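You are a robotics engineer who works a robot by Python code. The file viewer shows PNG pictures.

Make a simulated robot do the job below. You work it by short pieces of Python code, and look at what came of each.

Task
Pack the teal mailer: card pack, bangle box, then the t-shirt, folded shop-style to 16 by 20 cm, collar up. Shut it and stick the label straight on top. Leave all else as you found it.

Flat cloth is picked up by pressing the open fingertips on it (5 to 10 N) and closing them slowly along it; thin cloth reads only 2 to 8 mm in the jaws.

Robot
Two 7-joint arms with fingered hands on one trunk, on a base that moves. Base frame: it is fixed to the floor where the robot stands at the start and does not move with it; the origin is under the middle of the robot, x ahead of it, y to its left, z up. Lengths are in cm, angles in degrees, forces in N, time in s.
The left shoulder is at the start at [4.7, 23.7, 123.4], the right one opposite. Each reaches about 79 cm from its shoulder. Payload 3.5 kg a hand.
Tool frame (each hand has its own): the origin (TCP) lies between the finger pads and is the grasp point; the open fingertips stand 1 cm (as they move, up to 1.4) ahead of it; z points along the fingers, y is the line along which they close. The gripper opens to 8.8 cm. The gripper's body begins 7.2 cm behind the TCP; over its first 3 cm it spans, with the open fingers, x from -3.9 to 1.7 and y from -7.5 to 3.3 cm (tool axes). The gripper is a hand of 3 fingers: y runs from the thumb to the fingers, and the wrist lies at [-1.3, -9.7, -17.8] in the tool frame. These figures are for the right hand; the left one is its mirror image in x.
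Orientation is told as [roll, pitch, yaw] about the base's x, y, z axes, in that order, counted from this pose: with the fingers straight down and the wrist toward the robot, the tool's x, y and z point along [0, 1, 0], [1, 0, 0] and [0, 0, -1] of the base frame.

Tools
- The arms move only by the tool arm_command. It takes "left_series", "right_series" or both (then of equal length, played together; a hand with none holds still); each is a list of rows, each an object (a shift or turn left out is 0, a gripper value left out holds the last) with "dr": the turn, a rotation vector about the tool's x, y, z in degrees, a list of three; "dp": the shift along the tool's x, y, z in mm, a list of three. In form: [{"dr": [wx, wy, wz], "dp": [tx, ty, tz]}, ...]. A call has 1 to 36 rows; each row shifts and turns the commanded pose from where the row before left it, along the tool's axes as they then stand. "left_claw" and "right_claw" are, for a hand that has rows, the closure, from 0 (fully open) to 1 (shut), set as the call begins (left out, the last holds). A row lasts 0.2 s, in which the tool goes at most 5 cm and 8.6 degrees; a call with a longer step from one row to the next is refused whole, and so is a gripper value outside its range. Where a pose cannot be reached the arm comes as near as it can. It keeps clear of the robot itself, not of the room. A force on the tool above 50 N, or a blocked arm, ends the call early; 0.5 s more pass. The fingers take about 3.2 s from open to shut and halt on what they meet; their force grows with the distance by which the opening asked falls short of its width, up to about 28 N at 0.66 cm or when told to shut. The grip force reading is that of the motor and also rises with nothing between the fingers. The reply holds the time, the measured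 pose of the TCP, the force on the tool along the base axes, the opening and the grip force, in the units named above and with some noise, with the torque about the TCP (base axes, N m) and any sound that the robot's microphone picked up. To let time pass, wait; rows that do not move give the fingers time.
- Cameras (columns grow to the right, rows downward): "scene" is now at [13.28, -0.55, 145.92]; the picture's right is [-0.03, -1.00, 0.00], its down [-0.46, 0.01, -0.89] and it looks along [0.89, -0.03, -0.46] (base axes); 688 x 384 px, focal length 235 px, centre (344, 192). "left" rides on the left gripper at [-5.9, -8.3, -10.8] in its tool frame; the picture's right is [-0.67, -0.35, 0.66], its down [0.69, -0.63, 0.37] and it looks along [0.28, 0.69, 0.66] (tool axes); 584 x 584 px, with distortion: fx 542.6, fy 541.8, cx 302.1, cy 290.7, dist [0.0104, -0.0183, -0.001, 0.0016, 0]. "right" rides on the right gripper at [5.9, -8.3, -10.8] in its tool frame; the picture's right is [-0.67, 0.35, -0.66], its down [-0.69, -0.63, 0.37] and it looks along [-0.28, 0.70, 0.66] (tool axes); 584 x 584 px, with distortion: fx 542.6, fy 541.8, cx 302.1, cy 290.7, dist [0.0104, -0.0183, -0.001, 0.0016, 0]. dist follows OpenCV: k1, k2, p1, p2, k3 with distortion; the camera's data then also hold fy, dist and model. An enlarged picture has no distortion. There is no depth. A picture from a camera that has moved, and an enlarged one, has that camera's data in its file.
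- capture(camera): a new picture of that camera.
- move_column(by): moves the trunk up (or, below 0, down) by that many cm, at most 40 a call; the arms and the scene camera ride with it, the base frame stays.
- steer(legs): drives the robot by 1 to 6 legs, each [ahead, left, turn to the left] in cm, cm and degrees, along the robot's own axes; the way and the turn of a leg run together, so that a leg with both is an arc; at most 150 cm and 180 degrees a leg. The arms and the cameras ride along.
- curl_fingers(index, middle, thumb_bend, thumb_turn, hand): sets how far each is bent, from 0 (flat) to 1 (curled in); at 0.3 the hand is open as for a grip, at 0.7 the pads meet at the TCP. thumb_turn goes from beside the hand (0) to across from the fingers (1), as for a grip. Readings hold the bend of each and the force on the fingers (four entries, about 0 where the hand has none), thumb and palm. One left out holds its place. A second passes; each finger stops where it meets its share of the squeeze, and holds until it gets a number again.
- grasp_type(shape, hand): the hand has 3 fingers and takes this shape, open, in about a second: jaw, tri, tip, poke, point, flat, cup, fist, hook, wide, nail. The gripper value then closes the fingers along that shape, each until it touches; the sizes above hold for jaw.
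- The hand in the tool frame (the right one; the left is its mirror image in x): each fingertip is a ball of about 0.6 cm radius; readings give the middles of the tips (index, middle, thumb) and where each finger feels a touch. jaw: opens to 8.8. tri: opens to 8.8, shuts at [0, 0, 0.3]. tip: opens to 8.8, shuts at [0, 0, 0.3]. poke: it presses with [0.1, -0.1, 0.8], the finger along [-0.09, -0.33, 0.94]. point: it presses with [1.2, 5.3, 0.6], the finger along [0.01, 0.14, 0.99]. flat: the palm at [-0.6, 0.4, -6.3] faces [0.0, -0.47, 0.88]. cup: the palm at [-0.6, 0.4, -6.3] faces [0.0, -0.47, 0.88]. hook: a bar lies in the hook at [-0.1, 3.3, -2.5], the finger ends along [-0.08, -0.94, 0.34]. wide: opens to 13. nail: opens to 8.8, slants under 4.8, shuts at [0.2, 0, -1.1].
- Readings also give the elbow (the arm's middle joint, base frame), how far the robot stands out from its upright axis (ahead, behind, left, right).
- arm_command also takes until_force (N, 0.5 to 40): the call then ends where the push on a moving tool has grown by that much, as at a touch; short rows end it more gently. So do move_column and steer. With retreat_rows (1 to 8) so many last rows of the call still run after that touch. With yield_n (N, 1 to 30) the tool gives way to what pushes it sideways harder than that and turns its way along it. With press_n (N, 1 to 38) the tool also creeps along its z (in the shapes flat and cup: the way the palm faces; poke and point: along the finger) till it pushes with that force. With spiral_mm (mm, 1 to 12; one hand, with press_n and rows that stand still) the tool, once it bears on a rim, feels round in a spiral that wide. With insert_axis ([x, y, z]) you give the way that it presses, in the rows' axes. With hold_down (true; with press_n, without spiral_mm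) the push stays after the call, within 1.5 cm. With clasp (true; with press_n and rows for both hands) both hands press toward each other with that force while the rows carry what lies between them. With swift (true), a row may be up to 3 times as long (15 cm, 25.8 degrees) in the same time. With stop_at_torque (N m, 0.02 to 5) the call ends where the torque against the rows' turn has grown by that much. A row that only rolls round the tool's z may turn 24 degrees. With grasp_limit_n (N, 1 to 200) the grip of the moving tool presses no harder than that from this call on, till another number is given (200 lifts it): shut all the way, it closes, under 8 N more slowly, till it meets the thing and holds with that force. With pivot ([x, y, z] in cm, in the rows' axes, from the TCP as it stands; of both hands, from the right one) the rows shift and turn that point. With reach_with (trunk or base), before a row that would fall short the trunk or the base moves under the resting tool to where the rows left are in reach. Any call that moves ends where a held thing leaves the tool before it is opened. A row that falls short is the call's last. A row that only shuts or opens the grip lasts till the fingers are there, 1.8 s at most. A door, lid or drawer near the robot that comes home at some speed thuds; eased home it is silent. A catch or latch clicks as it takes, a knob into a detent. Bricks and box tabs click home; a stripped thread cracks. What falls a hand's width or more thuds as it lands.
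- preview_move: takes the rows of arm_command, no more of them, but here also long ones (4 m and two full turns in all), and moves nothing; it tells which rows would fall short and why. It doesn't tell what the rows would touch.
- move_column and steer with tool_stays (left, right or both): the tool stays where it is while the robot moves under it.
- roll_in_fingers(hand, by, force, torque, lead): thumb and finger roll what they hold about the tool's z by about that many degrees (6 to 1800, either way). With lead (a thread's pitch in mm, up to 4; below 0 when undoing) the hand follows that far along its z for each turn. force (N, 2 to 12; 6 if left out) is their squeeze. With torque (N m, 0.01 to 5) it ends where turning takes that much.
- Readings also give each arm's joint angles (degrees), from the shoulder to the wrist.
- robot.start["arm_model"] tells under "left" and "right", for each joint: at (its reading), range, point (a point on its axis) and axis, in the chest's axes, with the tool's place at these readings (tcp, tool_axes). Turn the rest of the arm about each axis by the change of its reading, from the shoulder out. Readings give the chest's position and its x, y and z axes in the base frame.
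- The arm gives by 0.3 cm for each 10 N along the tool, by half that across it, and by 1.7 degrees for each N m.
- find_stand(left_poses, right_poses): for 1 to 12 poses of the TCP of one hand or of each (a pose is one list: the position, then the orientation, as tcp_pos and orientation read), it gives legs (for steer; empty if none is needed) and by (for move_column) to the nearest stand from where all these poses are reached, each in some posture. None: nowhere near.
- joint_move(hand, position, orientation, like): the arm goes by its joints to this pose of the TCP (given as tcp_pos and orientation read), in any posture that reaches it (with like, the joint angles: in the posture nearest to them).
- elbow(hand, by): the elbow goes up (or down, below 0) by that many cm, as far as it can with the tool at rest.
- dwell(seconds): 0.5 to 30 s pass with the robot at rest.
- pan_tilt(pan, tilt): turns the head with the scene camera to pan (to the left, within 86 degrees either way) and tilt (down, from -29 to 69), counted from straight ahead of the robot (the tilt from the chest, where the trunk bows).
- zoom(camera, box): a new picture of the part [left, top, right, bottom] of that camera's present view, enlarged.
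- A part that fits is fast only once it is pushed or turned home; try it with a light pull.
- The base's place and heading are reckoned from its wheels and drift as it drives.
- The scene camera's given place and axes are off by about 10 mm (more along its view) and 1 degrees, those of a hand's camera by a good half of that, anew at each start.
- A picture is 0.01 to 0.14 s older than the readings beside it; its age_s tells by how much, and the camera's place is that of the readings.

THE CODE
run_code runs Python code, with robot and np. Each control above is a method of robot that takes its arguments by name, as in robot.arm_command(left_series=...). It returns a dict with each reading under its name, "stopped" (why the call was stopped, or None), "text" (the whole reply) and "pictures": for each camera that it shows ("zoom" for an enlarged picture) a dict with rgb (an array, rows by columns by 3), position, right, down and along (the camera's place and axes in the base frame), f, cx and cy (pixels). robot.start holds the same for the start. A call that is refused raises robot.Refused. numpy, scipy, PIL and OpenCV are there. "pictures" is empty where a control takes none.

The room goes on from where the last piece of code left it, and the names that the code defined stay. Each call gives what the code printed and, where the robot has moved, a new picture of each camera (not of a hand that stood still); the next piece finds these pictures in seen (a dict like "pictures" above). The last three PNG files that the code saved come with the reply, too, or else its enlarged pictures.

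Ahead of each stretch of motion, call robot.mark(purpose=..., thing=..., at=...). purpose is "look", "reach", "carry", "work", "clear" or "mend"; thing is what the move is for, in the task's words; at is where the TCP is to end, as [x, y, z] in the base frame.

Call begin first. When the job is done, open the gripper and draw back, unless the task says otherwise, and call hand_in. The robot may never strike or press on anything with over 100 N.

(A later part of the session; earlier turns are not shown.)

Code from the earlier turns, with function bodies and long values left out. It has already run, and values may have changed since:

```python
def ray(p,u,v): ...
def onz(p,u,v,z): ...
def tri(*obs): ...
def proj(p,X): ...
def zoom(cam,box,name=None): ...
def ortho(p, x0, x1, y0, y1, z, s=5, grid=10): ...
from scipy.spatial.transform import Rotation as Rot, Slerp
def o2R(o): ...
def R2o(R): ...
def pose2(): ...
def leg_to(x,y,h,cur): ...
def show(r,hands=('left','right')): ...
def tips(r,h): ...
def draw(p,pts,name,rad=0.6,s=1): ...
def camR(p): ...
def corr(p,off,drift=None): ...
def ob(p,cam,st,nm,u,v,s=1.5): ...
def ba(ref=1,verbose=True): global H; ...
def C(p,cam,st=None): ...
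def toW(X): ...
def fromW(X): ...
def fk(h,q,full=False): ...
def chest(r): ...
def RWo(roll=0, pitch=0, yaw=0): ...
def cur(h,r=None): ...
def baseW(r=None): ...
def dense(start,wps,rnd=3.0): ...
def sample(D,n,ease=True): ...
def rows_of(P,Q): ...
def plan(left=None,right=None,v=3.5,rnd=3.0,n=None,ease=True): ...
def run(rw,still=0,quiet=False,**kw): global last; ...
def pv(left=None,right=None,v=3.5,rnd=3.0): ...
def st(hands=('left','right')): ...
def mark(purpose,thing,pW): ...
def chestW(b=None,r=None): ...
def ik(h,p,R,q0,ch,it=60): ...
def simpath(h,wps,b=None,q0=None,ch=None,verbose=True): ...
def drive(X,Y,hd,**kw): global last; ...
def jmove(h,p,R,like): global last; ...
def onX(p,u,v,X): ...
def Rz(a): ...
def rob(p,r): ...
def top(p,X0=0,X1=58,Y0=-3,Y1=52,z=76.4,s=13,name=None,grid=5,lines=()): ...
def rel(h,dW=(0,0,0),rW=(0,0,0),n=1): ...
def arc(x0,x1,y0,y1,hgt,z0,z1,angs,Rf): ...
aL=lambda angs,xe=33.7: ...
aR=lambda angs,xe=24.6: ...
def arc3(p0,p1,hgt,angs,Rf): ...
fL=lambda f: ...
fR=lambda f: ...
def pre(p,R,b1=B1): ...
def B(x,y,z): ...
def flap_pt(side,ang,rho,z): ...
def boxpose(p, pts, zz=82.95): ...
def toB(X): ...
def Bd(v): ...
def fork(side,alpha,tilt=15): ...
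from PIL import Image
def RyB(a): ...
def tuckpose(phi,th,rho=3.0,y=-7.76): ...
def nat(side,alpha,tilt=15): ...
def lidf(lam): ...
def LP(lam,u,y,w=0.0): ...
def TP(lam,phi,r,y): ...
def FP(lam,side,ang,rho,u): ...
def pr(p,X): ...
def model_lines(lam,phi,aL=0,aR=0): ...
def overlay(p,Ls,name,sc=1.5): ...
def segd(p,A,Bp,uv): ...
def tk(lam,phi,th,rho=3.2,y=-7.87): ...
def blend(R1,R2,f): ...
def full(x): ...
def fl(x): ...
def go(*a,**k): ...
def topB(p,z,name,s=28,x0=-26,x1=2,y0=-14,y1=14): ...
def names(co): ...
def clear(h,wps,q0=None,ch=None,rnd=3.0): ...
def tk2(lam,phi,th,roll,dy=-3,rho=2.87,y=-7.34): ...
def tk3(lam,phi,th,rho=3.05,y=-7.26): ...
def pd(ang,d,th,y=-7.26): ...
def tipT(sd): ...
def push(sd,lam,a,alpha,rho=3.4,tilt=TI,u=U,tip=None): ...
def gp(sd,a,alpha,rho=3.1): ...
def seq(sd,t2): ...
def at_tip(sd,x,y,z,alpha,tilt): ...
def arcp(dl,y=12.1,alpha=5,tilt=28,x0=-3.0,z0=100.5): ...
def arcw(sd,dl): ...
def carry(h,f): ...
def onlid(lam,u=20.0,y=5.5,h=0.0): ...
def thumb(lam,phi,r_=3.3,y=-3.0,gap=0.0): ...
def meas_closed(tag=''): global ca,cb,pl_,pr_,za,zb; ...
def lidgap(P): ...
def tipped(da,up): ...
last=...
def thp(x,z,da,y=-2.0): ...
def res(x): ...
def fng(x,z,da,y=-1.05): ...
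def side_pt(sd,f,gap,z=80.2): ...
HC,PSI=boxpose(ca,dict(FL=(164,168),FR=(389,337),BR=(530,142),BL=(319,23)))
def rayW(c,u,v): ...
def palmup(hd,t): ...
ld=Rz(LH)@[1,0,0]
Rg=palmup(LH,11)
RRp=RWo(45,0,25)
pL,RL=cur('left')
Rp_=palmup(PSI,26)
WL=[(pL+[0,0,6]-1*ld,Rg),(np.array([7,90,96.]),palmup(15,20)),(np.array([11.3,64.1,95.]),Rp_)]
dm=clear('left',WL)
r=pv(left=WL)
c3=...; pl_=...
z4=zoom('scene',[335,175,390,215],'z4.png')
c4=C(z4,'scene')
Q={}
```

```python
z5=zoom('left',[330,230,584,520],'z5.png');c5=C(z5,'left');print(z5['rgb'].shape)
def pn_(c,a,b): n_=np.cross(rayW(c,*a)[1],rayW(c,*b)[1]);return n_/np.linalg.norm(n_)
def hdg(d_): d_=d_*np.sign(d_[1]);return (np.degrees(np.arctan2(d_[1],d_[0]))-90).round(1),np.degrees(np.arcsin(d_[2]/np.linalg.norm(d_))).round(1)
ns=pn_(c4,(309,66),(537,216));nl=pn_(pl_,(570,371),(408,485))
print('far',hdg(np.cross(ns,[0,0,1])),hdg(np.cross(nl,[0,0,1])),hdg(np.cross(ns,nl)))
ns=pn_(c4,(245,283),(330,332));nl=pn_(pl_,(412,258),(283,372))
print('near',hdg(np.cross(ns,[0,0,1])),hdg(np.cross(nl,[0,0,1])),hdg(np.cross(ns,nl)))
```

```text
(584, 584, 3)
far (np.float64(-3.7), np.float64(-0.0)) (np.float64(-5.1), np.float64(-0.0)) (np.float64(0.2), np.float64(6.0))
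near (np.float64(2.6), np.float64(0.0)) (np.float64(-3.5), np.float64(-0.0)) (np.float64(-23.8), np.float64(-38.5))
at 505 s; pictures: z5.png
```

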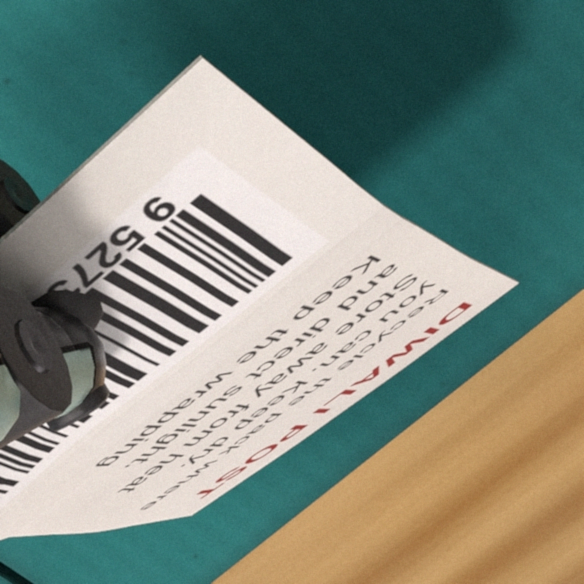

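```python
pL,RL=cur('left')
WL=[(np.array([11.9,64.1,90.2]),Rp_)];WR=[(np.array([17.5,54.5,86.8]),RRp)]
r=pv(left=WL,right=WR)
if 'every row' in r['text']:
    mark('carry','label',WL[-1][0])
    go(left=WL,right=WR,v=1.8,still=3)
    pl_=C(robot.capture(camera='left')['pictures']['left'],'left');pr_=C(robot.capture(camera='right')['pictures']['right'],'right')
    z4=zoom('scene',[335,183,395,226],'z4.png');c4=C(z4,'scene')
    z5=zoom('left',[330,230,584,520],'z5.png');c5=C(z5,'left')
    z6=zoom('right',[0,150,300,450],'z6.png');c6=C(z6,'right')
```

```text
preview 3 every row is in reach
left fingertips at the last pose, as now bent (base frame): [[109.4, -34.7, 89.9], [108.0, -34.7, 89.7], [108.9, -35.0, 90.5]]
right fingertips at the last pose, as now bent (base frame): [[101.3, -42.1, 87.0], [100.4, -42.6, 86.0], [99.5, -40.1, 86.7]]
t 507.1 stopped None base [-24.11  36.91  23.2 ] chest [-23.67  37.13 119.01]
  ! ['left_mean force: [0.44, 0.32, -1.95]', 'left_touch: [[-0.48, -0.07, 0.27], [0.88, 0.0, 0.07], [-0.13, -0.19, 0.18]]', 'right_mean force: [-1.4, -1.77, 0.19]', "left joints allow a turn about the tool's z of: [190.0, -200.0]", "right joints allow a turn about the tool's z of: [10.0, -40.0]", 'stops so far: 1']
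  left [11.94 64.16 90.19] [ -0.1  64.1 179.5] F [-0.03  0.51 -2.  ] w 0.0 g 20.1 ff [12.0, 4.8, 0.0, 0.1, 16.4, 0.1] 
     q [52.5, 51.9, -64.9, 128.5, 67.1, -93.4, -90.1] el [-16.61  86.33 107.4 ]
  right [17.45 54.51 86.82] [45.   0.2 24.9] F [ 1.88 -1.76  0.4 ] w 1.44 g 0.1 ff [0.0, 0.0, 0.0, 0.0, 0.0, 0.0] 
     q [80.1, 46.2, -107.6, 112.0, 159.5, 42.9, -29.0] el [ 20.72  15.98 115.8 ]
at 507 s; pictures: scene, right, left, z4.png, z5.png, z6.png
```

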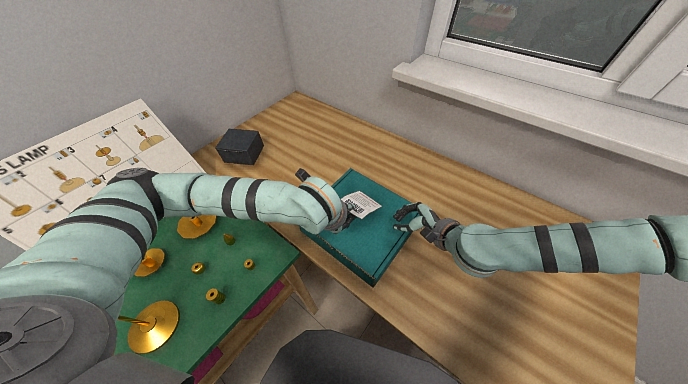

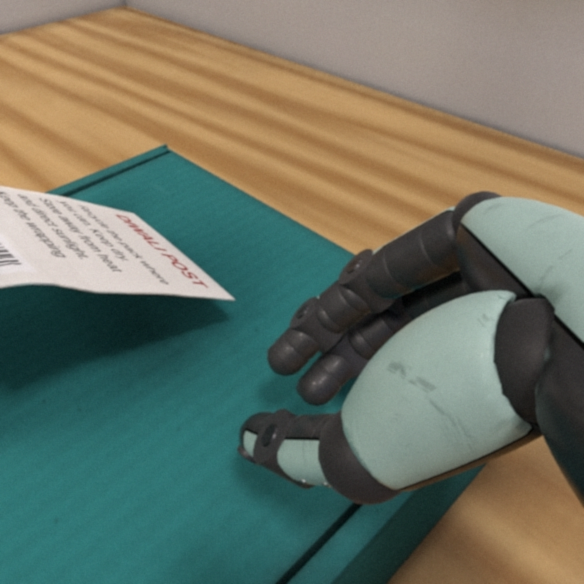

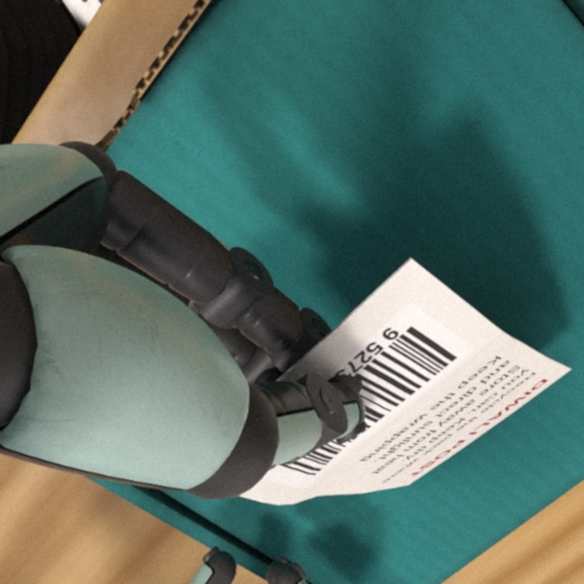

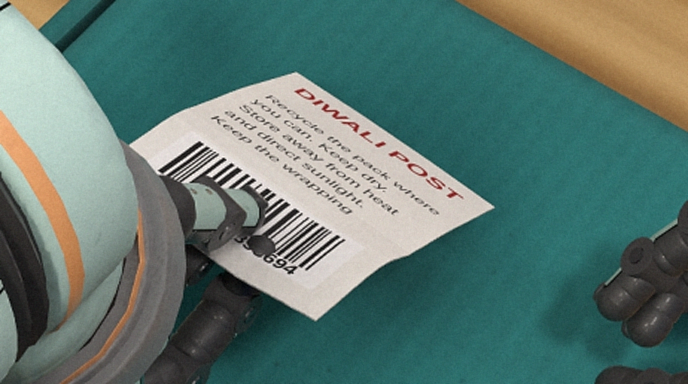

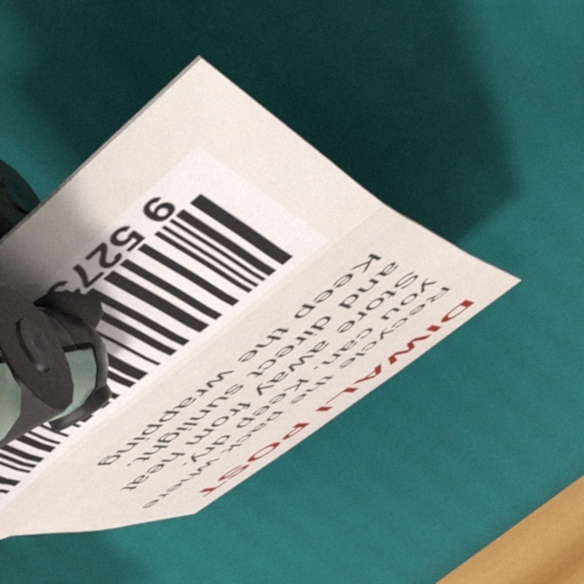

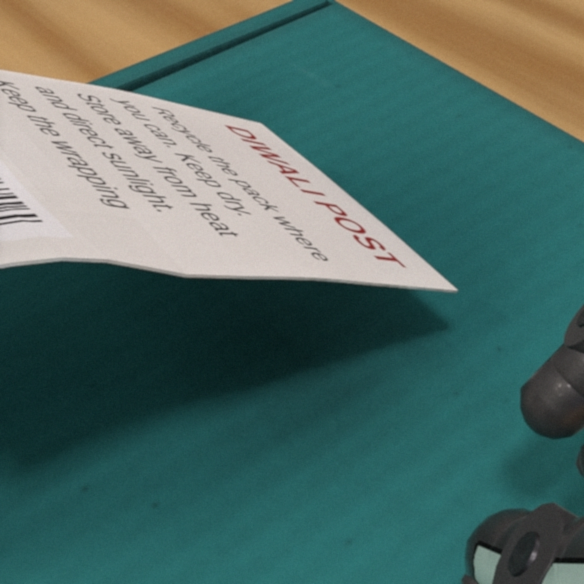

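```python
Q={}
for nm,obs in [('fl',[(c4,296,72),(c5,522,281),(c6,261,122)]),('fr',[(c4,495,207),(c5,195,514),(c6,459,291)])]:
    X_,e_=tri(*obs);Q[nm]=toW(X_);print(nm,Q[nm].round(2),np.round(e_,2))
d_=Q['fl']-Q['fr'];print(np.linalg.norm(d_).round(2),hdg(d_))
ns=pn_(c4,(296,72),(495,207));nl=pn_(c5,(522,281),(195,514));nr=pn_(c6,(261,122),(459,291))
print('planes',hdg(np.cross(ns,nr)),hdg(np.cross(nl,nr)))
for c_,a_,b_ in[(c6,(336,1),(583,139)),(c4,(458,1),(687,130)),(c5,(583,474),(437,583))]: print('lid back edge',hdg(np.cross(pn_(c_,a_,b_),[0,0,1])),toW(onz(c_,*a_,83)).round(2))
print('nl on z',[toW(onz(c5,199,56,z_)).round(2) for z_ in(90,90.5)],'nr',[toW(onz(c4,316,320,z_)).round(2) for z_ in(89.5,90,90.5)])
```

```text
fl [20.48 68.19 85.23] [0.11 0.09 0.03]
fr [20.29 60.59 84.72] [0.11 0.1  0.02]
7.61 (np.float64(-1.4), np.float64(3.8))
planes (np.float64(-1.2), np.float64(4.0)) (np.float64(-1.2), np.float64(4.2))
lid back edge (np.float64(0.5), np.float64(0.0)) [27.51 75.88 83.  ]
lid back edge (np.float64(-0.2), np.float64(-0.0)) [27.74 66.64 83.  ]
lid back edge (np.float64(0.3), np.float64(0.0)) [27.33 65.91 83.  ]
nl on z [array([11.04, 67.91, 90.  ]), array([10.83, 67.97, 90.5 ])] nr [array([11.53, 61.02, 89.5 ]), array([11.28, 60.86, 90.  ]), array([11.03, 60.7 , 90.5 ])]
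at 507 s; pictures: none, as the robot has not moved
```

```python
pL,RL=cur('left')
Rl=Rz(1.3)@Rot.from_euler('x',-3.9,degrees=True).as_matrix()@Rp_
Qc=Rl@RL.T;fm_=Qc@((Q['fl']+Q['fr'])/2-pL);print('far mid offset',fm_.round(2),hdg(Qc@(Q['fl']-Q['fr'])))
P1=np.array([21.45,64.1,83.15])-fm_
WL=[(P1+[0,0,0.9],Rl),(P1,Rl),(np.array([12.15,P1[1],86.9]),Rl),(np.array([11.65,P1[1],85.8]),Rl)]
print([w[0].round(2) for w in WL])
mark('carry','label',WL[-1][0])
go(left=WL[:1],v=0.9,quiet=True)
go(left=WL[1:],v=0.6,rnd=0.2,until_force=8,still=2)
z4=zoom('scene',[335,188,395,231],'z4.png');c4=C(z4,'scene')
z5=zoom('left',[330,230,584,520],'z5.png');c5=C(z5,'left')
z6=zoom('right',[0,170,300,470],'z6.png');c6=C(z6,'right')
```

```text
far mid offset [ 8.43  0.06 -5.23] (np.float64(-0.1), np.float64(-0.1))
[array([13.02, 64.04, 89.28]), array([13.02, 64.04, 88.38]), array([12.15, 64.04, 86.9 ]), array([11.65, 64.04, 85.8 ])]
t 510.6 stopped None base [-24.11  36.91  23.2 ] chest [-23.68  37.12 119.02]
  ! ['left_mean force: [0.67, 0.44, -1.28]', 'left_touch: [[-0.44, -0.1, 0.3], [0.87, 0.05, 0.12], [-0.15, -0.13, 0.19]]', 'right_mean force: [-1.53, -2.05, 0.43]', "left joints allow a turn about the tool's z of: [190.0, -200.0]", 'stops so far: 1']
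  left [11.61 64.02 85.76] [   9.1   63.7 -171.1] F [-0.3   0.75 -1.3 ] w 0.0 g 20.1 ff [11.9, 4.8, 0.0, 0.0, 16.5, 0.0] 
     q [46.4, 50.7, -65.8, 124.1, 59.2, -84.0, -94.5] el [-18.48  85.88 104.9 ]
at 511 s; pictures: scene, left, z4.png, z5.png, z6.png
```

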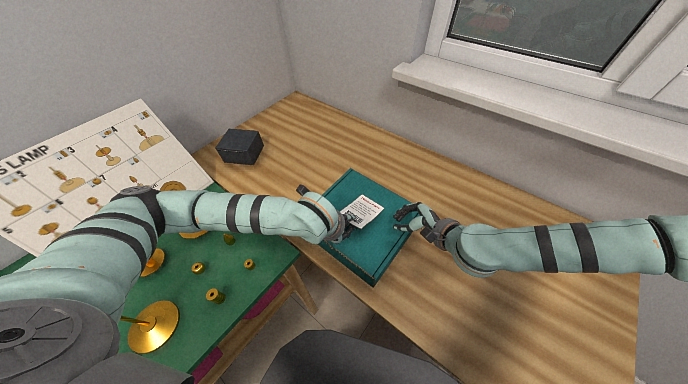

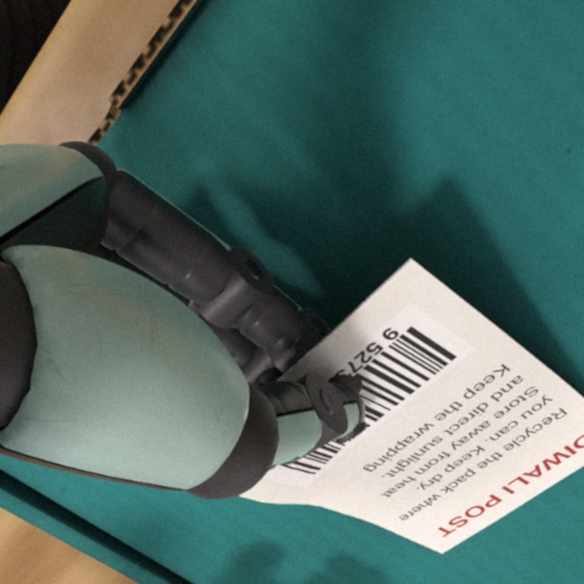

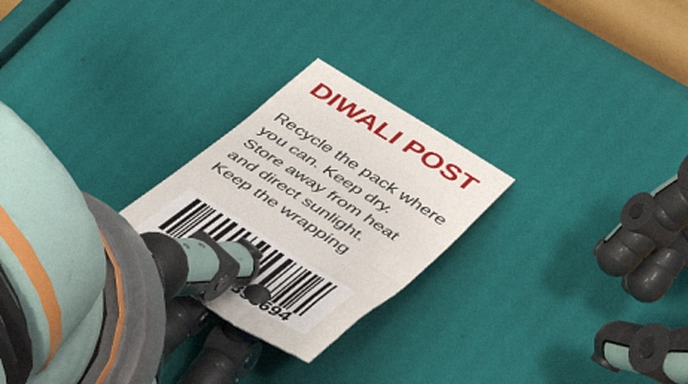

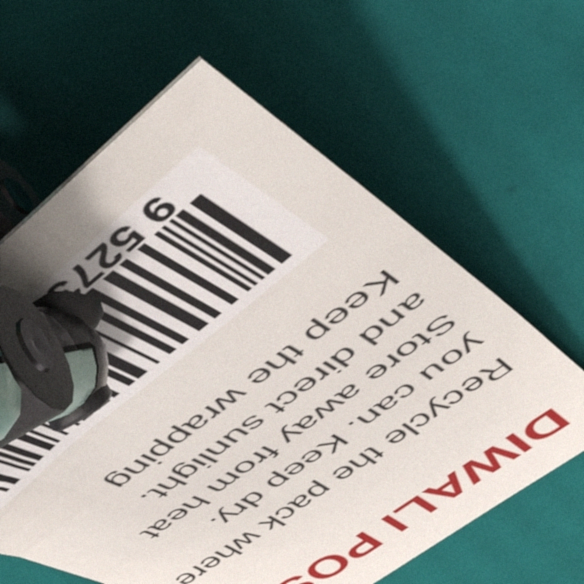

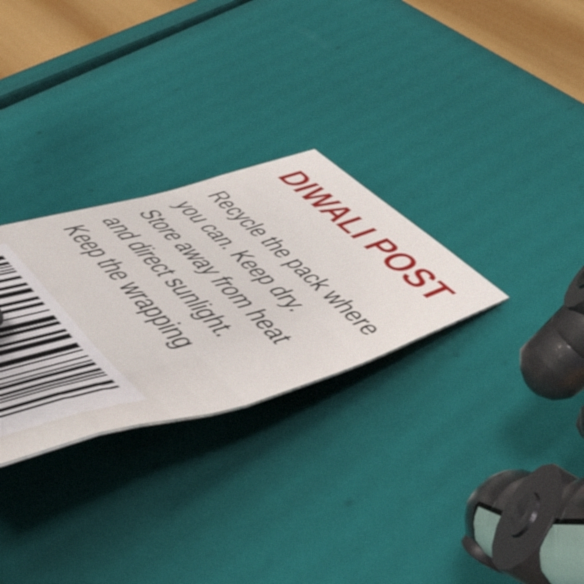

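```python
for nm,obs in [('fl',[(c4,318,58),(c6,314,149)]),('fr',[(c4,516,179),(c6,509,297)])]:
    X_,e_=tri(*obs);Q[nm]=toW(X_);print(nm,Q[nm].round(2),np.round(e_,2))
print(hdg(Q['fl']-Q['fr']),hdg(np.cross(pn_(c4,(318,58),(516,179)),[0,0,1])),hdg(np.cross(pn_(c6,(314,149),(509,297)),[0,0,1])))
print('lid',hdg(np.cross(pn_(c4,(535,1),(687,87)),[0,0,1])),hdg(np.cross(pn_(c6,(405,1),(583,110)),[0,0,1])))
print('near right',[toW(onz(c4,306,363,z_)).round(2) for z_ in(85.5,86,86.5)],'near left',[toW(onz(c5,199,57,z_)).round(2) for z_ in(85.5,86)])
print(last['right_fingertips'])
pR,RR=cur('right')
for R_ in [RWo(45,0,25),RWo(30,0,25),RWo(30,-10,45),RWo(15,-15,60)]:
    tt=np.array(last['right_fingertips']);print((tt@R_.T).round(2).tolist())
    P_=np.array([20,64.1,84.5]);print(' wr',(P_+R_@[-1.3,-9.7,-17.8]).round(1),'cam',(P_+R_@[5.9,-8.3,-10.8]).round(1),end=' ');clear('right',[(P_+[0,0,2],R_),(P_,R_),(P_+[-9,0,0],R_)])
pL,RL=cur('left');print('L wr',(pL+RL@[1.3,-9.7,-17.8]).round(1),'cam',(pL+RL@[-5.9,-8.3,-10.8]).round(1),'thumb base',(pL+RL@[0,-3,-6]).round(1))
```

```text
fl [21.29 67.81 83.07] [0.09 0.09]
fr [21.21 60.2  83.1 ] [0.08 0.08]
(np.float64(-0.6), np.float64(-0.2)) (np.float64(-0.5), np.float64(-0.0)) (np.float64(-0.4), np.float64(-0.0))
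lid (np.float64(-0.4), np.float64(-0.0)) (np.float64(-1.8), np.float64(-0.0))
near right [array([11.07, 60.86, 85.5 ]), array([10.84, 60.71, 86.  ]), array([10.62, 60.57, 86.5 ])] near left [array([10.57, 67.75, 85.5 ]), array([10.35, 67.84, 86.  ])]
[[0.52, 1.39, 0.34], [-0.94, 1.34, 0.38], [-0.01, -1.25, 0.14]]
[[1.0, 1.14, 0.13], [1.38, 0.21, -0.93], [-1.17, -0.44, -0.11]]
 wr [16.9 47.8 96.2] cam [13.9 57.5 96.3] right err 0.03 stem 56.8 lowest elbow 115.6 [  89.   21. -116.  100.  161.   54.  -18.]
[[1.0, 1.15, -0.03], [1.48, 0.0, -0.8], [-1.16, -0.47, -0.13]]
 wr [15.4 50.9 99.3] cam [12.6 60.3 96.8] right err 2.10 stem 56.1 lowest elbow 115.8 [ 121.   -5. -147.   99.  163.   48.   28.]
[[0.53, 1.41, 0.21], [1.47, 0.59, -0.55], [-0.9, -0.81, -0.34]]
 wr [18.5 48.4 97.4] cam [12.9 56.6 95.2] right err 0.02 stem 57.6 lowest elbow 115.8 [  93.   21. -118.   99.  162.   45.  -36.]
[[0.19, 1.5, 0.17], [1.43, 0.85, -0.24], [-0.61, -1.0, -0.46]]
 wr [18.2 49.3 98.3] cam [11.9 55.9 93.9] right err 0.02 stem 56.8 lowest elbow 115.8 [  98.   18. -121.   99.  163.   44.  -49.]
L wr [ -0.1  63.7 102.3] cam [ 5.5 70.7 97.5] thumb base [ 7.5 64.3 91.1]
at 511 s; pictures: none, as the robot has not moved
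```

```python
for yw in(70,80,90):
    R_=RWo(2,-1,yw);P_=np.array([19.7,64.0,84.1])
    print(yw,' wr',(P_+R_@[-1.3,-9.7,-17.8]).round(1),'cam',(P_+R_@[5.9,-8.3,-10.8]).round(1),end=' ')
    W_=[(np.array([19.5,60,88.]),blend(cur('right')[1],R_,.7)),(P_+[0,0,2],R_),(P_,R_),(P_+[-9,0,0],R_)];clear('right',W_);pv(right=W_)
```

```text
70  wr [ 18.1  53.9 101.7] cam [11.6 57.9 95. ] right err 0.03 stem 54.1 lowest elbow 115.8 [ 125.   -7. -145.   92.  164.   25.   -7.]
preview 14 right hand would fall short: row 12, 13, 14 (row 12: the arm would meet the robot's body; short by 2.3 cm and 0.0 degrees; another posture of the arm reaches the last pose; with reach_with the robot looks for a place from which the rows are in reach)
right fingertips at the last pose, as now bent (base frame): [[110.0, -33.1, 83.9], [109.7, -34.5, 83.9], [107.4, -33.1, 83.9]]
80  wr [ 19.9  53.8 101.7] cam [12.8 56.6 95. ] right err 0.03 stem 55.6 lowest elbow 115.8 [ 118.    3. -138.   90.  163.   19.  -25.]
preview 16 every row is in reach
right fingertips at the last pose, as now bent (base frame): [[109.9, -32.9, 83.9], [109.9, -34.3, 83.8], [107.3, -33.3, 83.9]]
90  wr [ 21.6  54.  101.7] cam [14.2 55.5 95. ] right err 0.03 stem 57.0 lowest elbow 115.8 [ 112.    9. -132.   88.  161.   10.  -37.]
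preview 17 every row is in reach
right fingertips at the last pose, as now bent (base frame): [[109.8, -32.7, 83.9], [110.0, -34.0, 83.9], [107.3, -33.5, 83.9]]
at 511 s; pictures: scene
```

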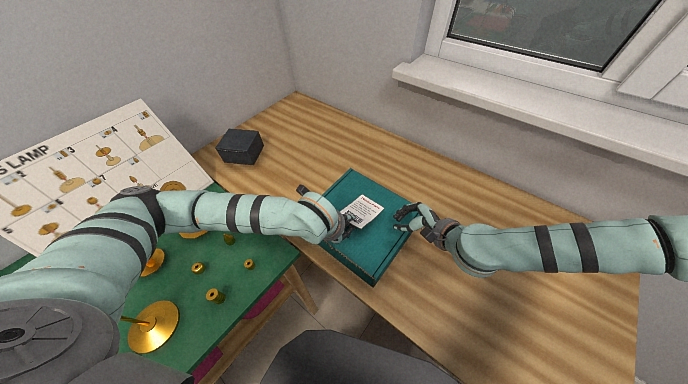

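```python
RRw=RWo(2,-1,90)
WR=[(np.array([19.8,59.5,88.]),blend(cur('right')[1],RRw,.7)),(np.array([19.7,64.0,85.6]),RRw)]
mark('work','label',[19.7,64.0,83.9])
go(right=WR,v=3.0,rnd=1.5,right_claw=0.45,still=1)
print(last['right_fingertips'])
go(right=[(np.array([19.7,64.0,83.6]),RRw)],v=0.4,until_force=6,still=2)
print(last['right_finger forces'],last['right_fingertips'])
z5=zoom('left',[250,230,584,584],'z5.png')
```

```text
t 514.2 stopped None base [-24.11  36.91  23.2 ] chest [-23.69  37.2  119.07]
  ! ['left_touch: [[-0.56, -0.1, 0.36], [0.87, 0.02, 0.14], [-0.13, -0.22, 0.23]]', "right joints allow a turn about the tool's z of: [20.0, -50.0]", 'stops so far: 1']
  right [19.7  64.1  85.64] [ 2.  -1.3 90.2] F [ 1.04 -1.25  0.5 ] w 4.66 g 0.1 ff [0.0, 0.0, 0.0, 0.0, 0.1, 0.0] 
     q [100.6, 19.7, -119.2, 74.3, 134.4, -12.1, -16.8] el [ 17.6   31.93 121.6 ]
[[0.48, 3.01, 0.33], [-0.93, 2.99, 0.32], [0.0, -2.93, 0.25]]
t 516.1 stopped stopped in row 7 (right hand): the force on the tool changed by as much as was asked; the commanded pose now lies on the row's line, as far along as the tool got base [-24.11  36.91  23.2 ] chest [-23.68  37.19 119.06]
  ! ['left_touch: [[-0.52, -0.05, 0.38], [0.93, 0.05, 0.08], [-0.09, -0.13, 0.23]]', 'right_touch: [-, -, [-0.51, -3.33, 0.88]]', "right joints allow a turn about the tool's z of: [20.0, -50.0]", 'stops so far: 1', "stopped in row 7 (right hand): the force on the tool changed by as much as was asked; the commanded pose now lies on the row's line, as far along as the tool got"]
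  right [19.69 64.08 84.08] [ 2.  -1.2 90.2] F [ 1.23 -1.37  0.6 ] w 4.7 g 0.0 ff [0.1, 0.0, 0.0, 0.0, 0.4, 0.1] 
     q [98.2, 18.7, -118.9, 72.3, 133.1, -12.0, -17.2] el [ 17.51  32.05 120.2 ]
[0.1, 0.0, 0.0, 0.0, 0.4, 0.1] [[0.48, 3.01, 0.33], [-0.93, 2.99, 0.32], [-0.07, -3.11, 0.33]]
at 516 s; pictures: scene, right, z5.png
```

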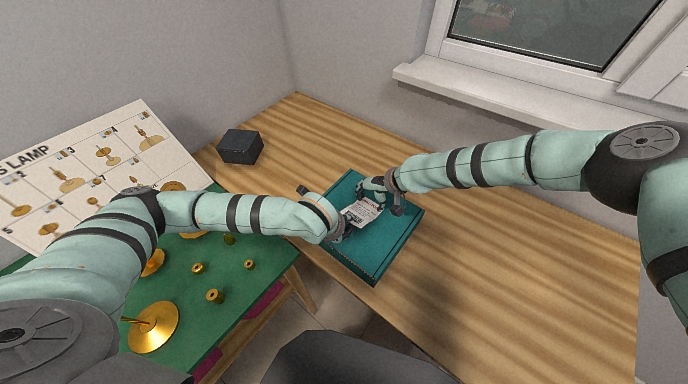

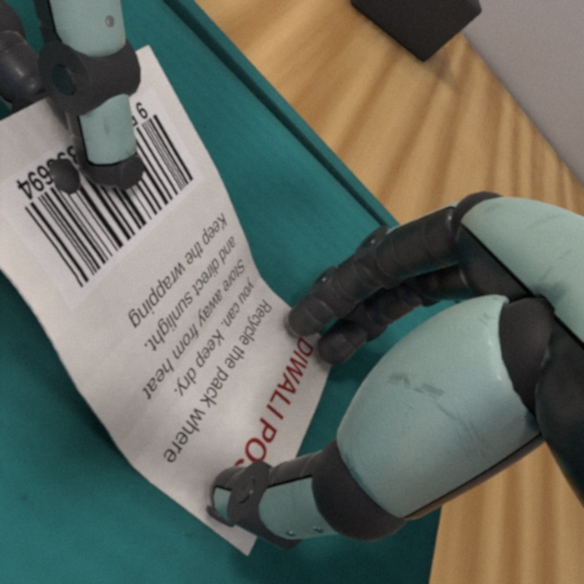

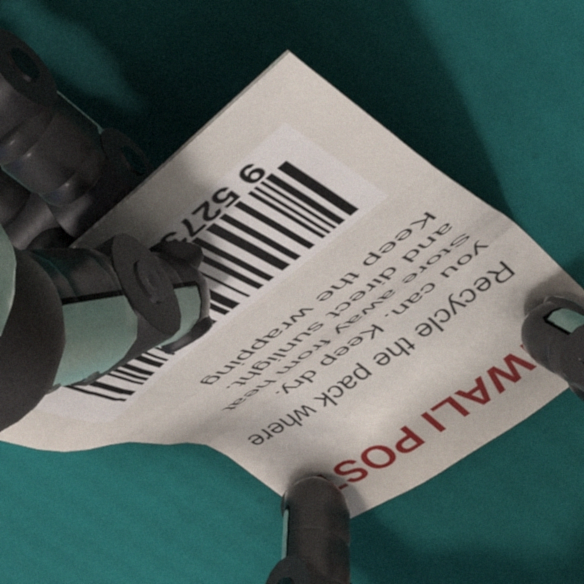

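```python
ZR=[dict(dp=[0,0,0],dr=[0,0,0])]
mark('work','label',cur('right')[0])
run({'right':ZR*4},press_n=5,hold_down=True)
pL,RL=cur('left');RLh_=RWo(0,-10,-100)
WL1=[(pL+[-3.2,0,0.3],RL)]
WL2=[(np.array([7.5,69,88.5]),blend(RL,RLh_,.45)),(np.array([13,74.5,86.2]),RLh_)]
simpath('left',WL1+WL2);dm=clear('left',WL1+WL2,rnd=1);r=pv(left=WL1+WL2)
if dm>10 and 'every row' in r['text']:
    mark('clear','label',WL1[-1][0])
    run({'left':ZR},left_claw=0.85,quiet=True);print(last['left_width'])
    go(left=WL1,v=1.0,still=1);st(['right'])
    z4=zoom('scene',[325,183,395,235],'z4.png');c4=C(z4,'scene')
    Image.fromarray(robot.capture(camera='right')['pictures']['right']['rgb']).save('z6.png')
```

```text
t 517.0 stopped None base [-24.11  36.91  23.2 ] chest [-23.7   37.18 119.07]
  ! ['left_mean force: [0.6, -1.93, -2.0]', 'left_touch: [[-0.46, -0.1, 0.39], [0.86, -0.03, 0.11], [-0.19, -0.18, 0.31]]', 'right_mean force: [-0.66, -0.45, 3.94]', 'right_still pressing with: 5', 'right_touch: [-, [-1.35, 2.98, 1.01], [-0.21, -3.32, 0.91]]', "right joints allow a turn about the tool's z of: [20.0, -50.0]", 'stops so far: 1']
  right [19.69 64.05 84.  ] [ 1.7 -0.8 90.1] F [ 0.28 -0.14  3.9 ] w 4.77 g 0.0 ff [0.1, 1.0, 0.0, 0.0, 2.8, 0.0] 
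     q [98.7, 18.2, -119.5, 72.2, 133.1, -11.9, -16.6] el [ 17.44  32.26 120.3 ]
left [ 8.45 64.05 86.03] err 0.00 q [ 44.  54. -66. 130.  57. -85. -92.] sh [-28.  61. 119.] el [-20.  87. 105.] wr [ -3.  64. 103.]
left [ 7.5 69.  88.5] err 0.00 q [ 54.  60. -59. 116. 107. -87. -79.] sh [-28.  61. 119.] el [-19.  89. 111.] wr [  4.  72. 108.]
left [13.  74.5 86.2] err 0.01 q [  63.   45.  -64.   59.  156. -105.  -73.] sh [-28.  61. 120.] el [-11.  85. 110.] wr [ 16.  87. 102.]
left err 0.03 stem 16.9 lowest elbow 104.8 [  63.   45.  -63.   59.  156. -105.  -73.]
preview 17 every row is in reach
left fingertips at the last pose, as now bent (base frame): [[119.0, -33.8, 86.0], [118.8, -35.2, 86.1], [119.7, -34.2, 85.9]]
1.22
t 521.0 stopped None base [-24.11  36.91  23.2 ] chest [-23.82  37.15 119.07]
  ! ['right_still pressing with: 5', 'right_touch: [-, [-1.25, 3.02, 1.04], [-0.21, -3.23, 0.9]]', "left joints allow a turn about the tool's z of: [180.0, -200.0]", 'stops so far: 1']
  left [ 8.47 64.01 86.01] [   9.2   63.8 -171.1] F [-0.5   0.77 -1.4 ] w 1.18 g 0.2 ff [0.0, 0.0, 0.0, 0.0, 0.0, 0.0] 
     q [43.6, 53.9, -66.5, 130.2, 56.9, -85.4, -91.5] el [-20.5   86.65 105.1 ]
t 521.0 stopped None base [-24.11  36.91  23.2 ] chest [-23.82  37.15 119.07]
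  ! ['right_still pressing with: 5', 'right_touch: [-, [-1.25, 3.02, 1.04], [-0.21, -3.23, 0.9]]', "left joints allow a turn about the tool's z of: [180.0, -200.0]", 'stops so far: 1']
  right [19.69 64.04 84.  ] [ 1.7 -0.9 90.1] F [-1.57 -1.2   5.2 ] w 4.81 g 0.1 ff [0.1, 2.9, 0.0, 0.1, 2.9, 0.0] 
     q [98.3, 18.3, -119.2, 71.9, 132.9, -12.1, -16.7] el [ 17.43  32.16 120.2 ]
at 521 s; pictures: scene, left, z4.png, z6.png
```

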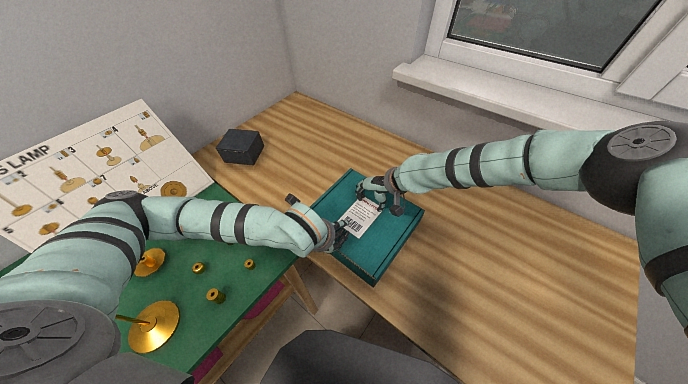

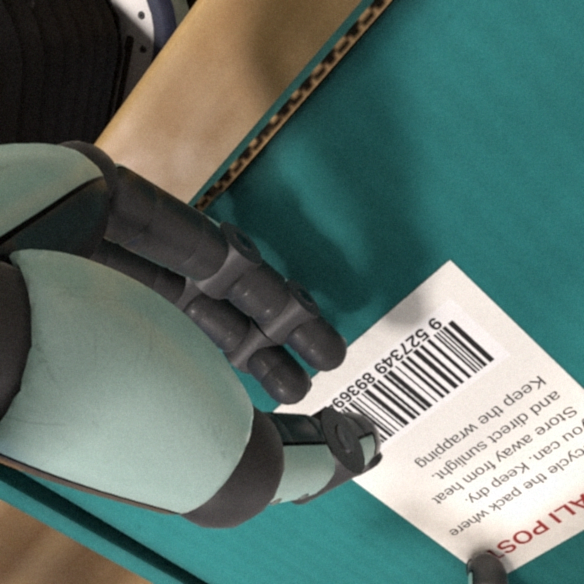

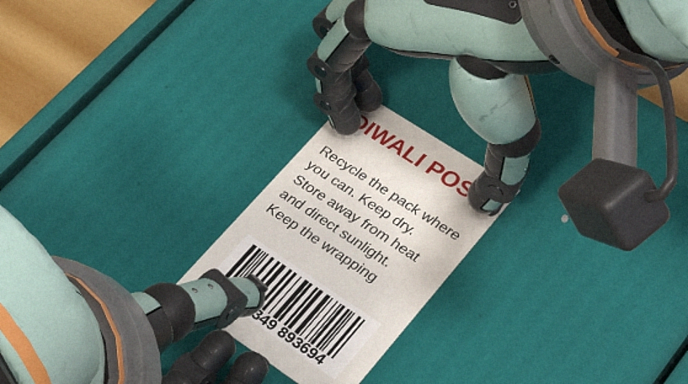

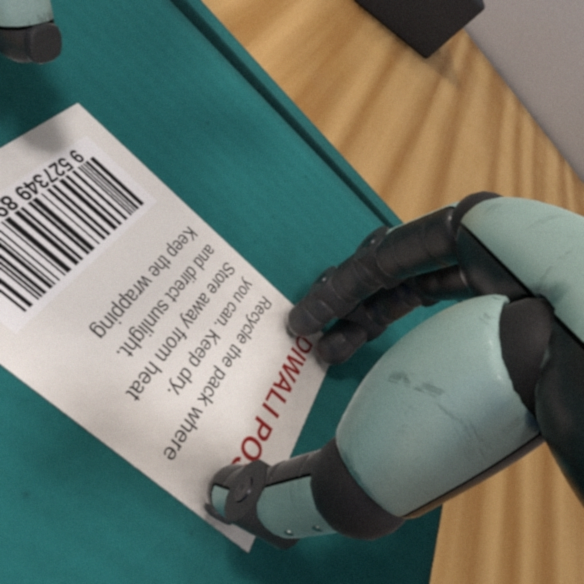

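```python
mark('reach','lid of the teal mailer',[13,74.5,84.1])
go(left=WL2+[(np.array([13,74.5,84.5]),RLh_)],v=3.0,rnd=1.5,quiet=True)
run({'left':ZR*5},press_n=9,hold_down=True);st(['right'])
pR,RR=cur('right')
if last['left_wrist_force'][2]>5:
    mark('work','label',[11.0,64.05,84.0])
    go(right=[(np.array([11.0,64.1,pR[2]]),RR)],v=0.7,press_n=4.5,still=1);st(['left'])
    z4=zoom('scene',[290,160,440,295],'z4.png');c4=C(z4,'scene');overlay(c4,[model_lines(0,90)[2]],'o1.png')
```

```text
t 526.9 stopped None base [-24.11  36.91  23.2 ] chest [-23.76  37.19 119.04]
  ! ['left_mean force: [2.64, -0.1, 6.05]', 'left_still pressing with: 9', 'left_touch: [-, -, [0.02, -1.45, 1.07]]', 'right_mean force: [0.31, -0.96, 5.36]', 'right_still pressing with: 5', 'right_touch: [-, [-1.27, 2.85, 0.99], -]', "left joints allow a turn about the tool's z of: [160.0, -80.0]", 'stops so far: 1']
  left [13.04 74.5  84.03] [  0.   -9.9 -99.9] F [0.46 3.47 9.  ] w 1.33 g 0.2 ff [0.0, 0.0, 0.0, 0.1, 9.7, 0.0] 
     q [59.3, 42.3, -57.9, 55.8, 151.2, -107.0, -73.2] el [-11.25  83.4  107.8 ]
t 526.9 stopped None base [-24.11  36.91  23.2 ] chest [-23.76  37.19 119.04]
  ! ['left_mean force: [2.64, -0.1, 6.05]', 'left_still pressing with: 9', 'left_touch: [-, -, [0.02, -1.45, 1.07]]', 'right_mean force: [0.31, -0.96, 5.36]', 'right_still pressing with: 5', 'right_touch: [-, [-1.27, 2.85, 0.99], -]', "left joints allow a turn about the tool's z of: [160.0, -80.0]", 'stops so far: 1']
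  right [19.73 64.07 84.03] [ 1.6 -1.1 90.1] F [0.73 0.91 4.3 ] w 4.77 g 0.0 ff [0.1, 4.0, 0.0, 0.0, 0.1, 0.1] 
     q [98.5, 18.4, -119.3, 72.2, 132.7, -11.7, -16.6] el [ 17.53  32.14 120.3 ]
t 530.4 stopped None base [-24.11  36.91  23.2 ] chest [-23.81  37.18 119.05]
  ! ['left_still pressing with: 9', 'left_touch: [-, -, [-0.01, -1.63, 1.03]]', 'right_touch: [-, [-1.27, 2.9, 1.03], [-0.13, -3.55, 0.9]]', "right joints allow a turn about the tool's z of: [0.0, -80.0]", 'stops so far: 1']
  right [10.93 64.04 83.82] [ 1.7 -0.9 90.1] F [ 1.53 -1.41  2.8 ] w 5.0 g 0.0 ff [0.0, 2.4, 0.1, 0.0, 1.0, 0.1] 
     q [115.3, 4.7, -137.3, 87.4, 137.1, 12.9, -8.4] el [ 11.79  39.06 126.2 ]
t 530.4 stopped None base [-24.11  36.91  23.2 ] chest [-23.81  37.18 119.05]
  ! ['left_still pressing with: 9', 'left_touch: [-, -, [-0.01, -1.63, 1.03]]', 'right_touch: [-, [-1.27, 2.9, 1.03], [-0.13, -3.55, 0.9]]', "right joints allow a turn about the tool's z of: [0.0, -80.0]", 'stops so far: 1']
  left [13.05 74.45 84.08] [  0.   -9.9 -99.9] F [-0.22  3.66 10.1 ] w 1.18 g 0.0 ff [0.0, 0.0, 0.0, 0.0, 10.6, 0.1] 
     q [59.4, 42.2, -57.9, 55.8, 151.2, -107.0, -73.1] el [-11.25  83.4  107.8 ]
at 530 s; pictures: scene, right, left, z4.png, o1.png
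```

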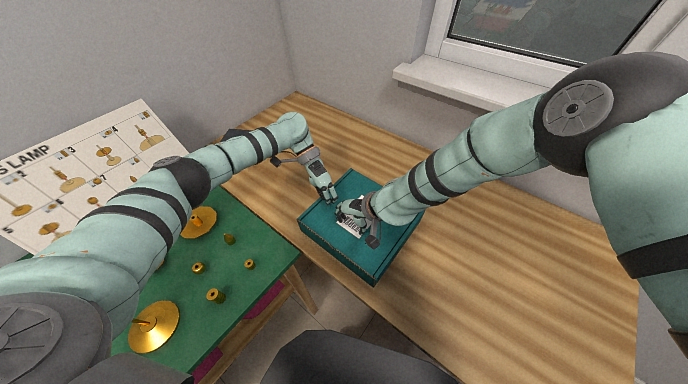

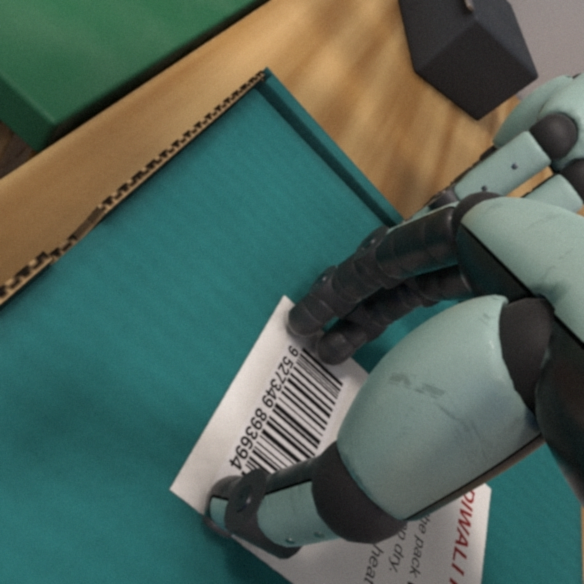

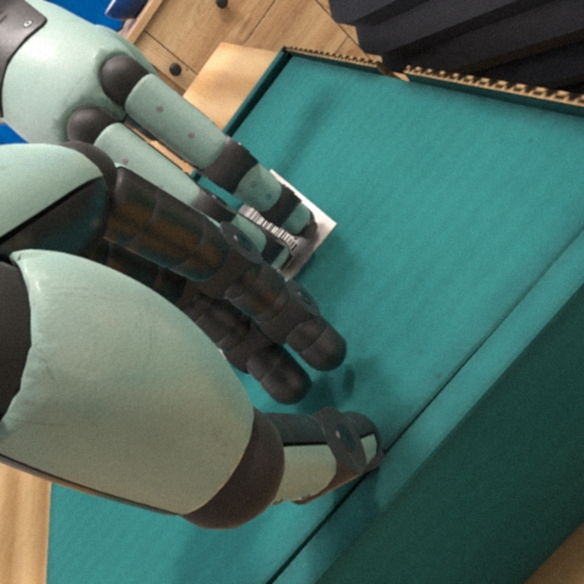

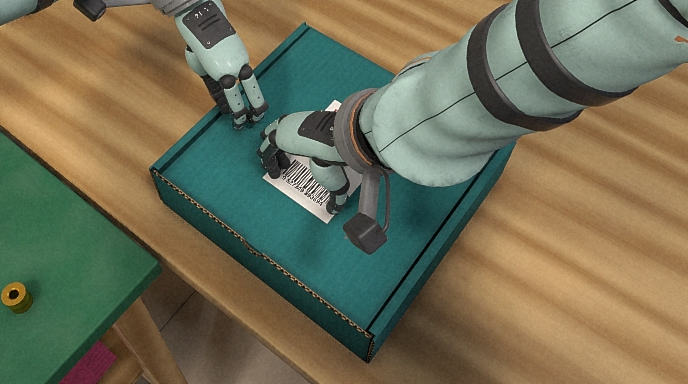

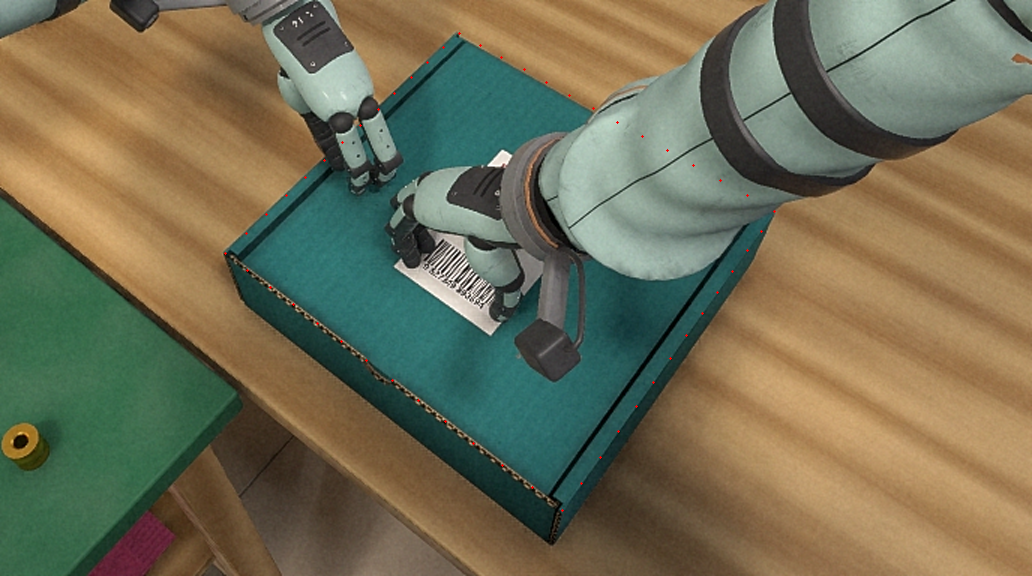

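```python
pR,RR=cur('right');RRw2=RWo(2,-3,90)
mark('work','label',[20.2,64.05,84.0])
go(right=[(pR+[0,0,0.9],RR)],v=1.0,quiet=True)
go(right=[(np.array([10.3,64.05,84.6]),RRw2)],n=3,right_claw=0.84,still=1,quiet=True);print(last['right_fingertips'])
go(right=[(np.array([10.3,64.05,83.85]),RRw2)],n=2,press_n=5,still=2)
pR,RR=cur('right')
go(right=[(np.array([20.2,64.05,pR[2]+0.1]),RRw2)],v=0.7,press_n=5,still=1);st(['left'])
```

```text
[[0.53, 0.94, 0.21], [-0.83, 1.05, 0.29], [0.08, -0.79, 0.12]]
t 533.7 stopped None base [-24.11  36.91  23.2 ] chest [-23.81  37.2  119.04]
  ! ['left_mean force: [3.52, 0.9, 9.36]', 'left_still pressing with: 9', 'left_touch: [-, -, [0.0, -1.55, 1.01]]', 'right_mean force: [-2.0, -1.79, 7.46]', 'right_touch: [-, -, [0.33, -1.65, 0.95]]', "right joints allow a turn about the tool's z of: [0.0, -90.0]", 'stops so far: 1']
  right [10.29 64.03 83.85] [ 1.8 -3.  89.6] F [ 1.65 -1.23  4.5 ] w 1.52 g 0.1 ff [0.1, 0.0, 0.0, 0.1, 3.4, 0.0] 
     q [116.2, 3.8, -138.5, 89.4, 137.3, 18.3, -9.7] el [ 11.33  39.43 126.5 ]
t 537.4 stopped None base [-24.11  36.91  23.2 ] chest [-23.86  37.14 119.05]
  ! ['left_still pressing with: 9', 'left_touch: [-, -, [0.0, -1.53, 1.01]]', 'right_touch: [-, -, [0.32, -1.65, 0.99]]', "right joints allow a turn about the tool's z of: [20.0, -50.0]", 'stops so far: 1']
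  right [20.09 64.17 84.11] [ 2.4 -3.3 89.9] F [-1.5  -1.41  6.3 ] w 1.29 g 0.1 ff [0.1, 0.0, 0.0, 0.0, 6.0, 0.0] 
     q [94.3, 20.8, -113.6, 71.8, 125.1, -13.6, -13.5] el [ 18.23  30.64 118.59]
t 537.4 stopped None base [-24.11  36.91  23.2 ] chest [-23.86  37.14 119.05]
  ! ['left_still pressing with: 9', 'left_touch: [-, -, [0.0, -1.53, 1.01]]', 'right_touch: [-, -, [0.32, -1.65, 0.99]]', "right joints allow a turn about the tool's z of: [20.0, -50.0]", 'stops so far: 1']
  left [13.02 74.43 84.06] [  0.1  -9.9 -99.9] F [0.01 3.13 9.2 ] w 1.29 g 0.1 ff [0.0, 0.0, 0.1, 0.0, 9.3, 0.0] 
     q [59.3, 42.1, -57.8, 55.6, 151.2, -107.2, -73.2] el [-11.26  83.3  107.7 ]
at 537 s; pictures: scene, right
```

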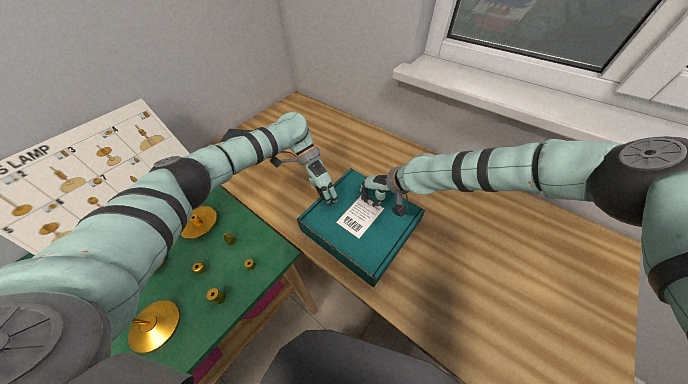

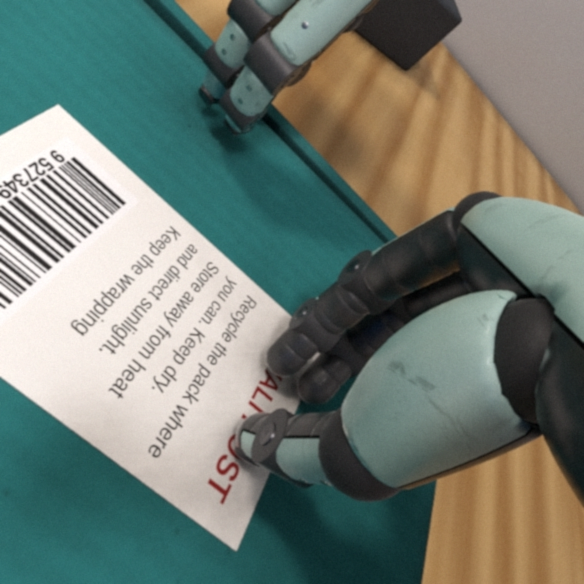

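```python
pR,RR=cur('right')
mark('work','label',[10.4,66.2,83.9])
go(right=[(np.array([20.5,66.2,pR[2]]),RRw2),(np.array([10.5,66.2,pR[2]-0.2]),RRw2)],v=0.8,rnd=0.8,press_n=5,still=1);st(['left'])
pR,RR=cur('right');pL,RL=cur('left')
WL=[(pL+[0,0.5,4],RL),(np.array([12,86,97.]),RWo(0,-15,-75))]
WR=[(pR+[0,0,4],RR),(np.array([14,42,96.]),RWo(25,-10,55))]
simpath('left',WL);simpath('right',WR);dm=clear('left',WL);r=pv(left=WL,right=WR)
```

```text
t 541.5 stopped None base [-24.11  36.91  23.2 ] chest [-23.78  37.18 119.04]
  ! ['left_still pressing with: 9', 'left_touch: [-, -, [0.04, -1.59, 0.99]]', 'right_touch: [-, -, [0.35, -1.65, 1.0]]', "right joints allow a turn about the tool's z of: [0.0, -10.0]", 'stops so far: 1']
  right [10.62 66.05 83.86] [ 2.  -2.7 90.4] F [ 1.47 -1.1   2.1 ] w 1.55 g 0.0 ff [0.0, 0.0, 0.0, 0.1, 1.8, 0.0] 
     q [114.9, 2.2, -137.3, 83.5, 129.7, 13.2, 0.3] el [ 11.    39.98 125.5 ]
t 541.5 stopped None base [-24.11  36.91  23.2 ] chest [-23.78  37.18 119.04]
  ! ['left_still pressing with: 9', 'left_touch: [-, -, [0.04, -1.59, 0.99]]', 'right_touch: [-, -, [0.35, -1.65, 1.0]]', "right joints allow a turn about the tool's z of: [0.0, -10.0]", 'stops so far: 1']
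  left [13.02 74.47 84.06] [  0.   -9.9 -99.9] F [0.04 1.81 9.8 ] w 1.22 g 0.1 ff [0.0, 0.0, 0.0, 0.1, 9.4, 0.1] 
     q [59.3, 42.3, -57.7, 55.8, 151.2, -107.2, -73.0] el [-11.25  83.4  107.8 ]
left [13.02 74.97 88.06] err 0.01 q [  62.   46.  -58.   60.  155. -109.  -68.] sh [-28.  61. 120.] el [-12.  85. 110.] wr [ 16.  87. 104.]
left [12. 86. 97.] err 0.01 q [  60.   59.  -46.   57.  164. -110.  -57.] sh [-28.  61. 120.] el [-17.  89. 113.] wr [ 10. 100. 112.]
right [10.62 66.05 87.86] err 0.01 q [ 119.    6. -135.   88.  130.   10.    2.] sh [ -9.  18. 121.] el [ 11.  39. 129.] wr [ 13.  56. 105.]
right [14. 42. 96.] err 0.01 q [ 119.   62. -146.  135.  128.   33.  -16.] sh [ -9.  18. 121.] el [ 17.  12. 134.] wr [ 14.  27. 110.]
left err 0.01 stem 23.6 lowest elbow 107.7 [  59.   59.  -45.   57.  163. -111.  -56.]
preview 11 every row is in reach
left fingertips at the last pose, as now bent (base frame): [[129.2, -31.8, 96.7], [129.7, -33.1, 96.7], [131.6, -31.4, 96.0]]
right fingertips at the last pose, as now bent (base frame): [[88.5, -39.6, 96.0], [88.0, -40.8, 95.4], [85.9, -38.8, 95.4]]
at 542 s; pictures: scene, right
```

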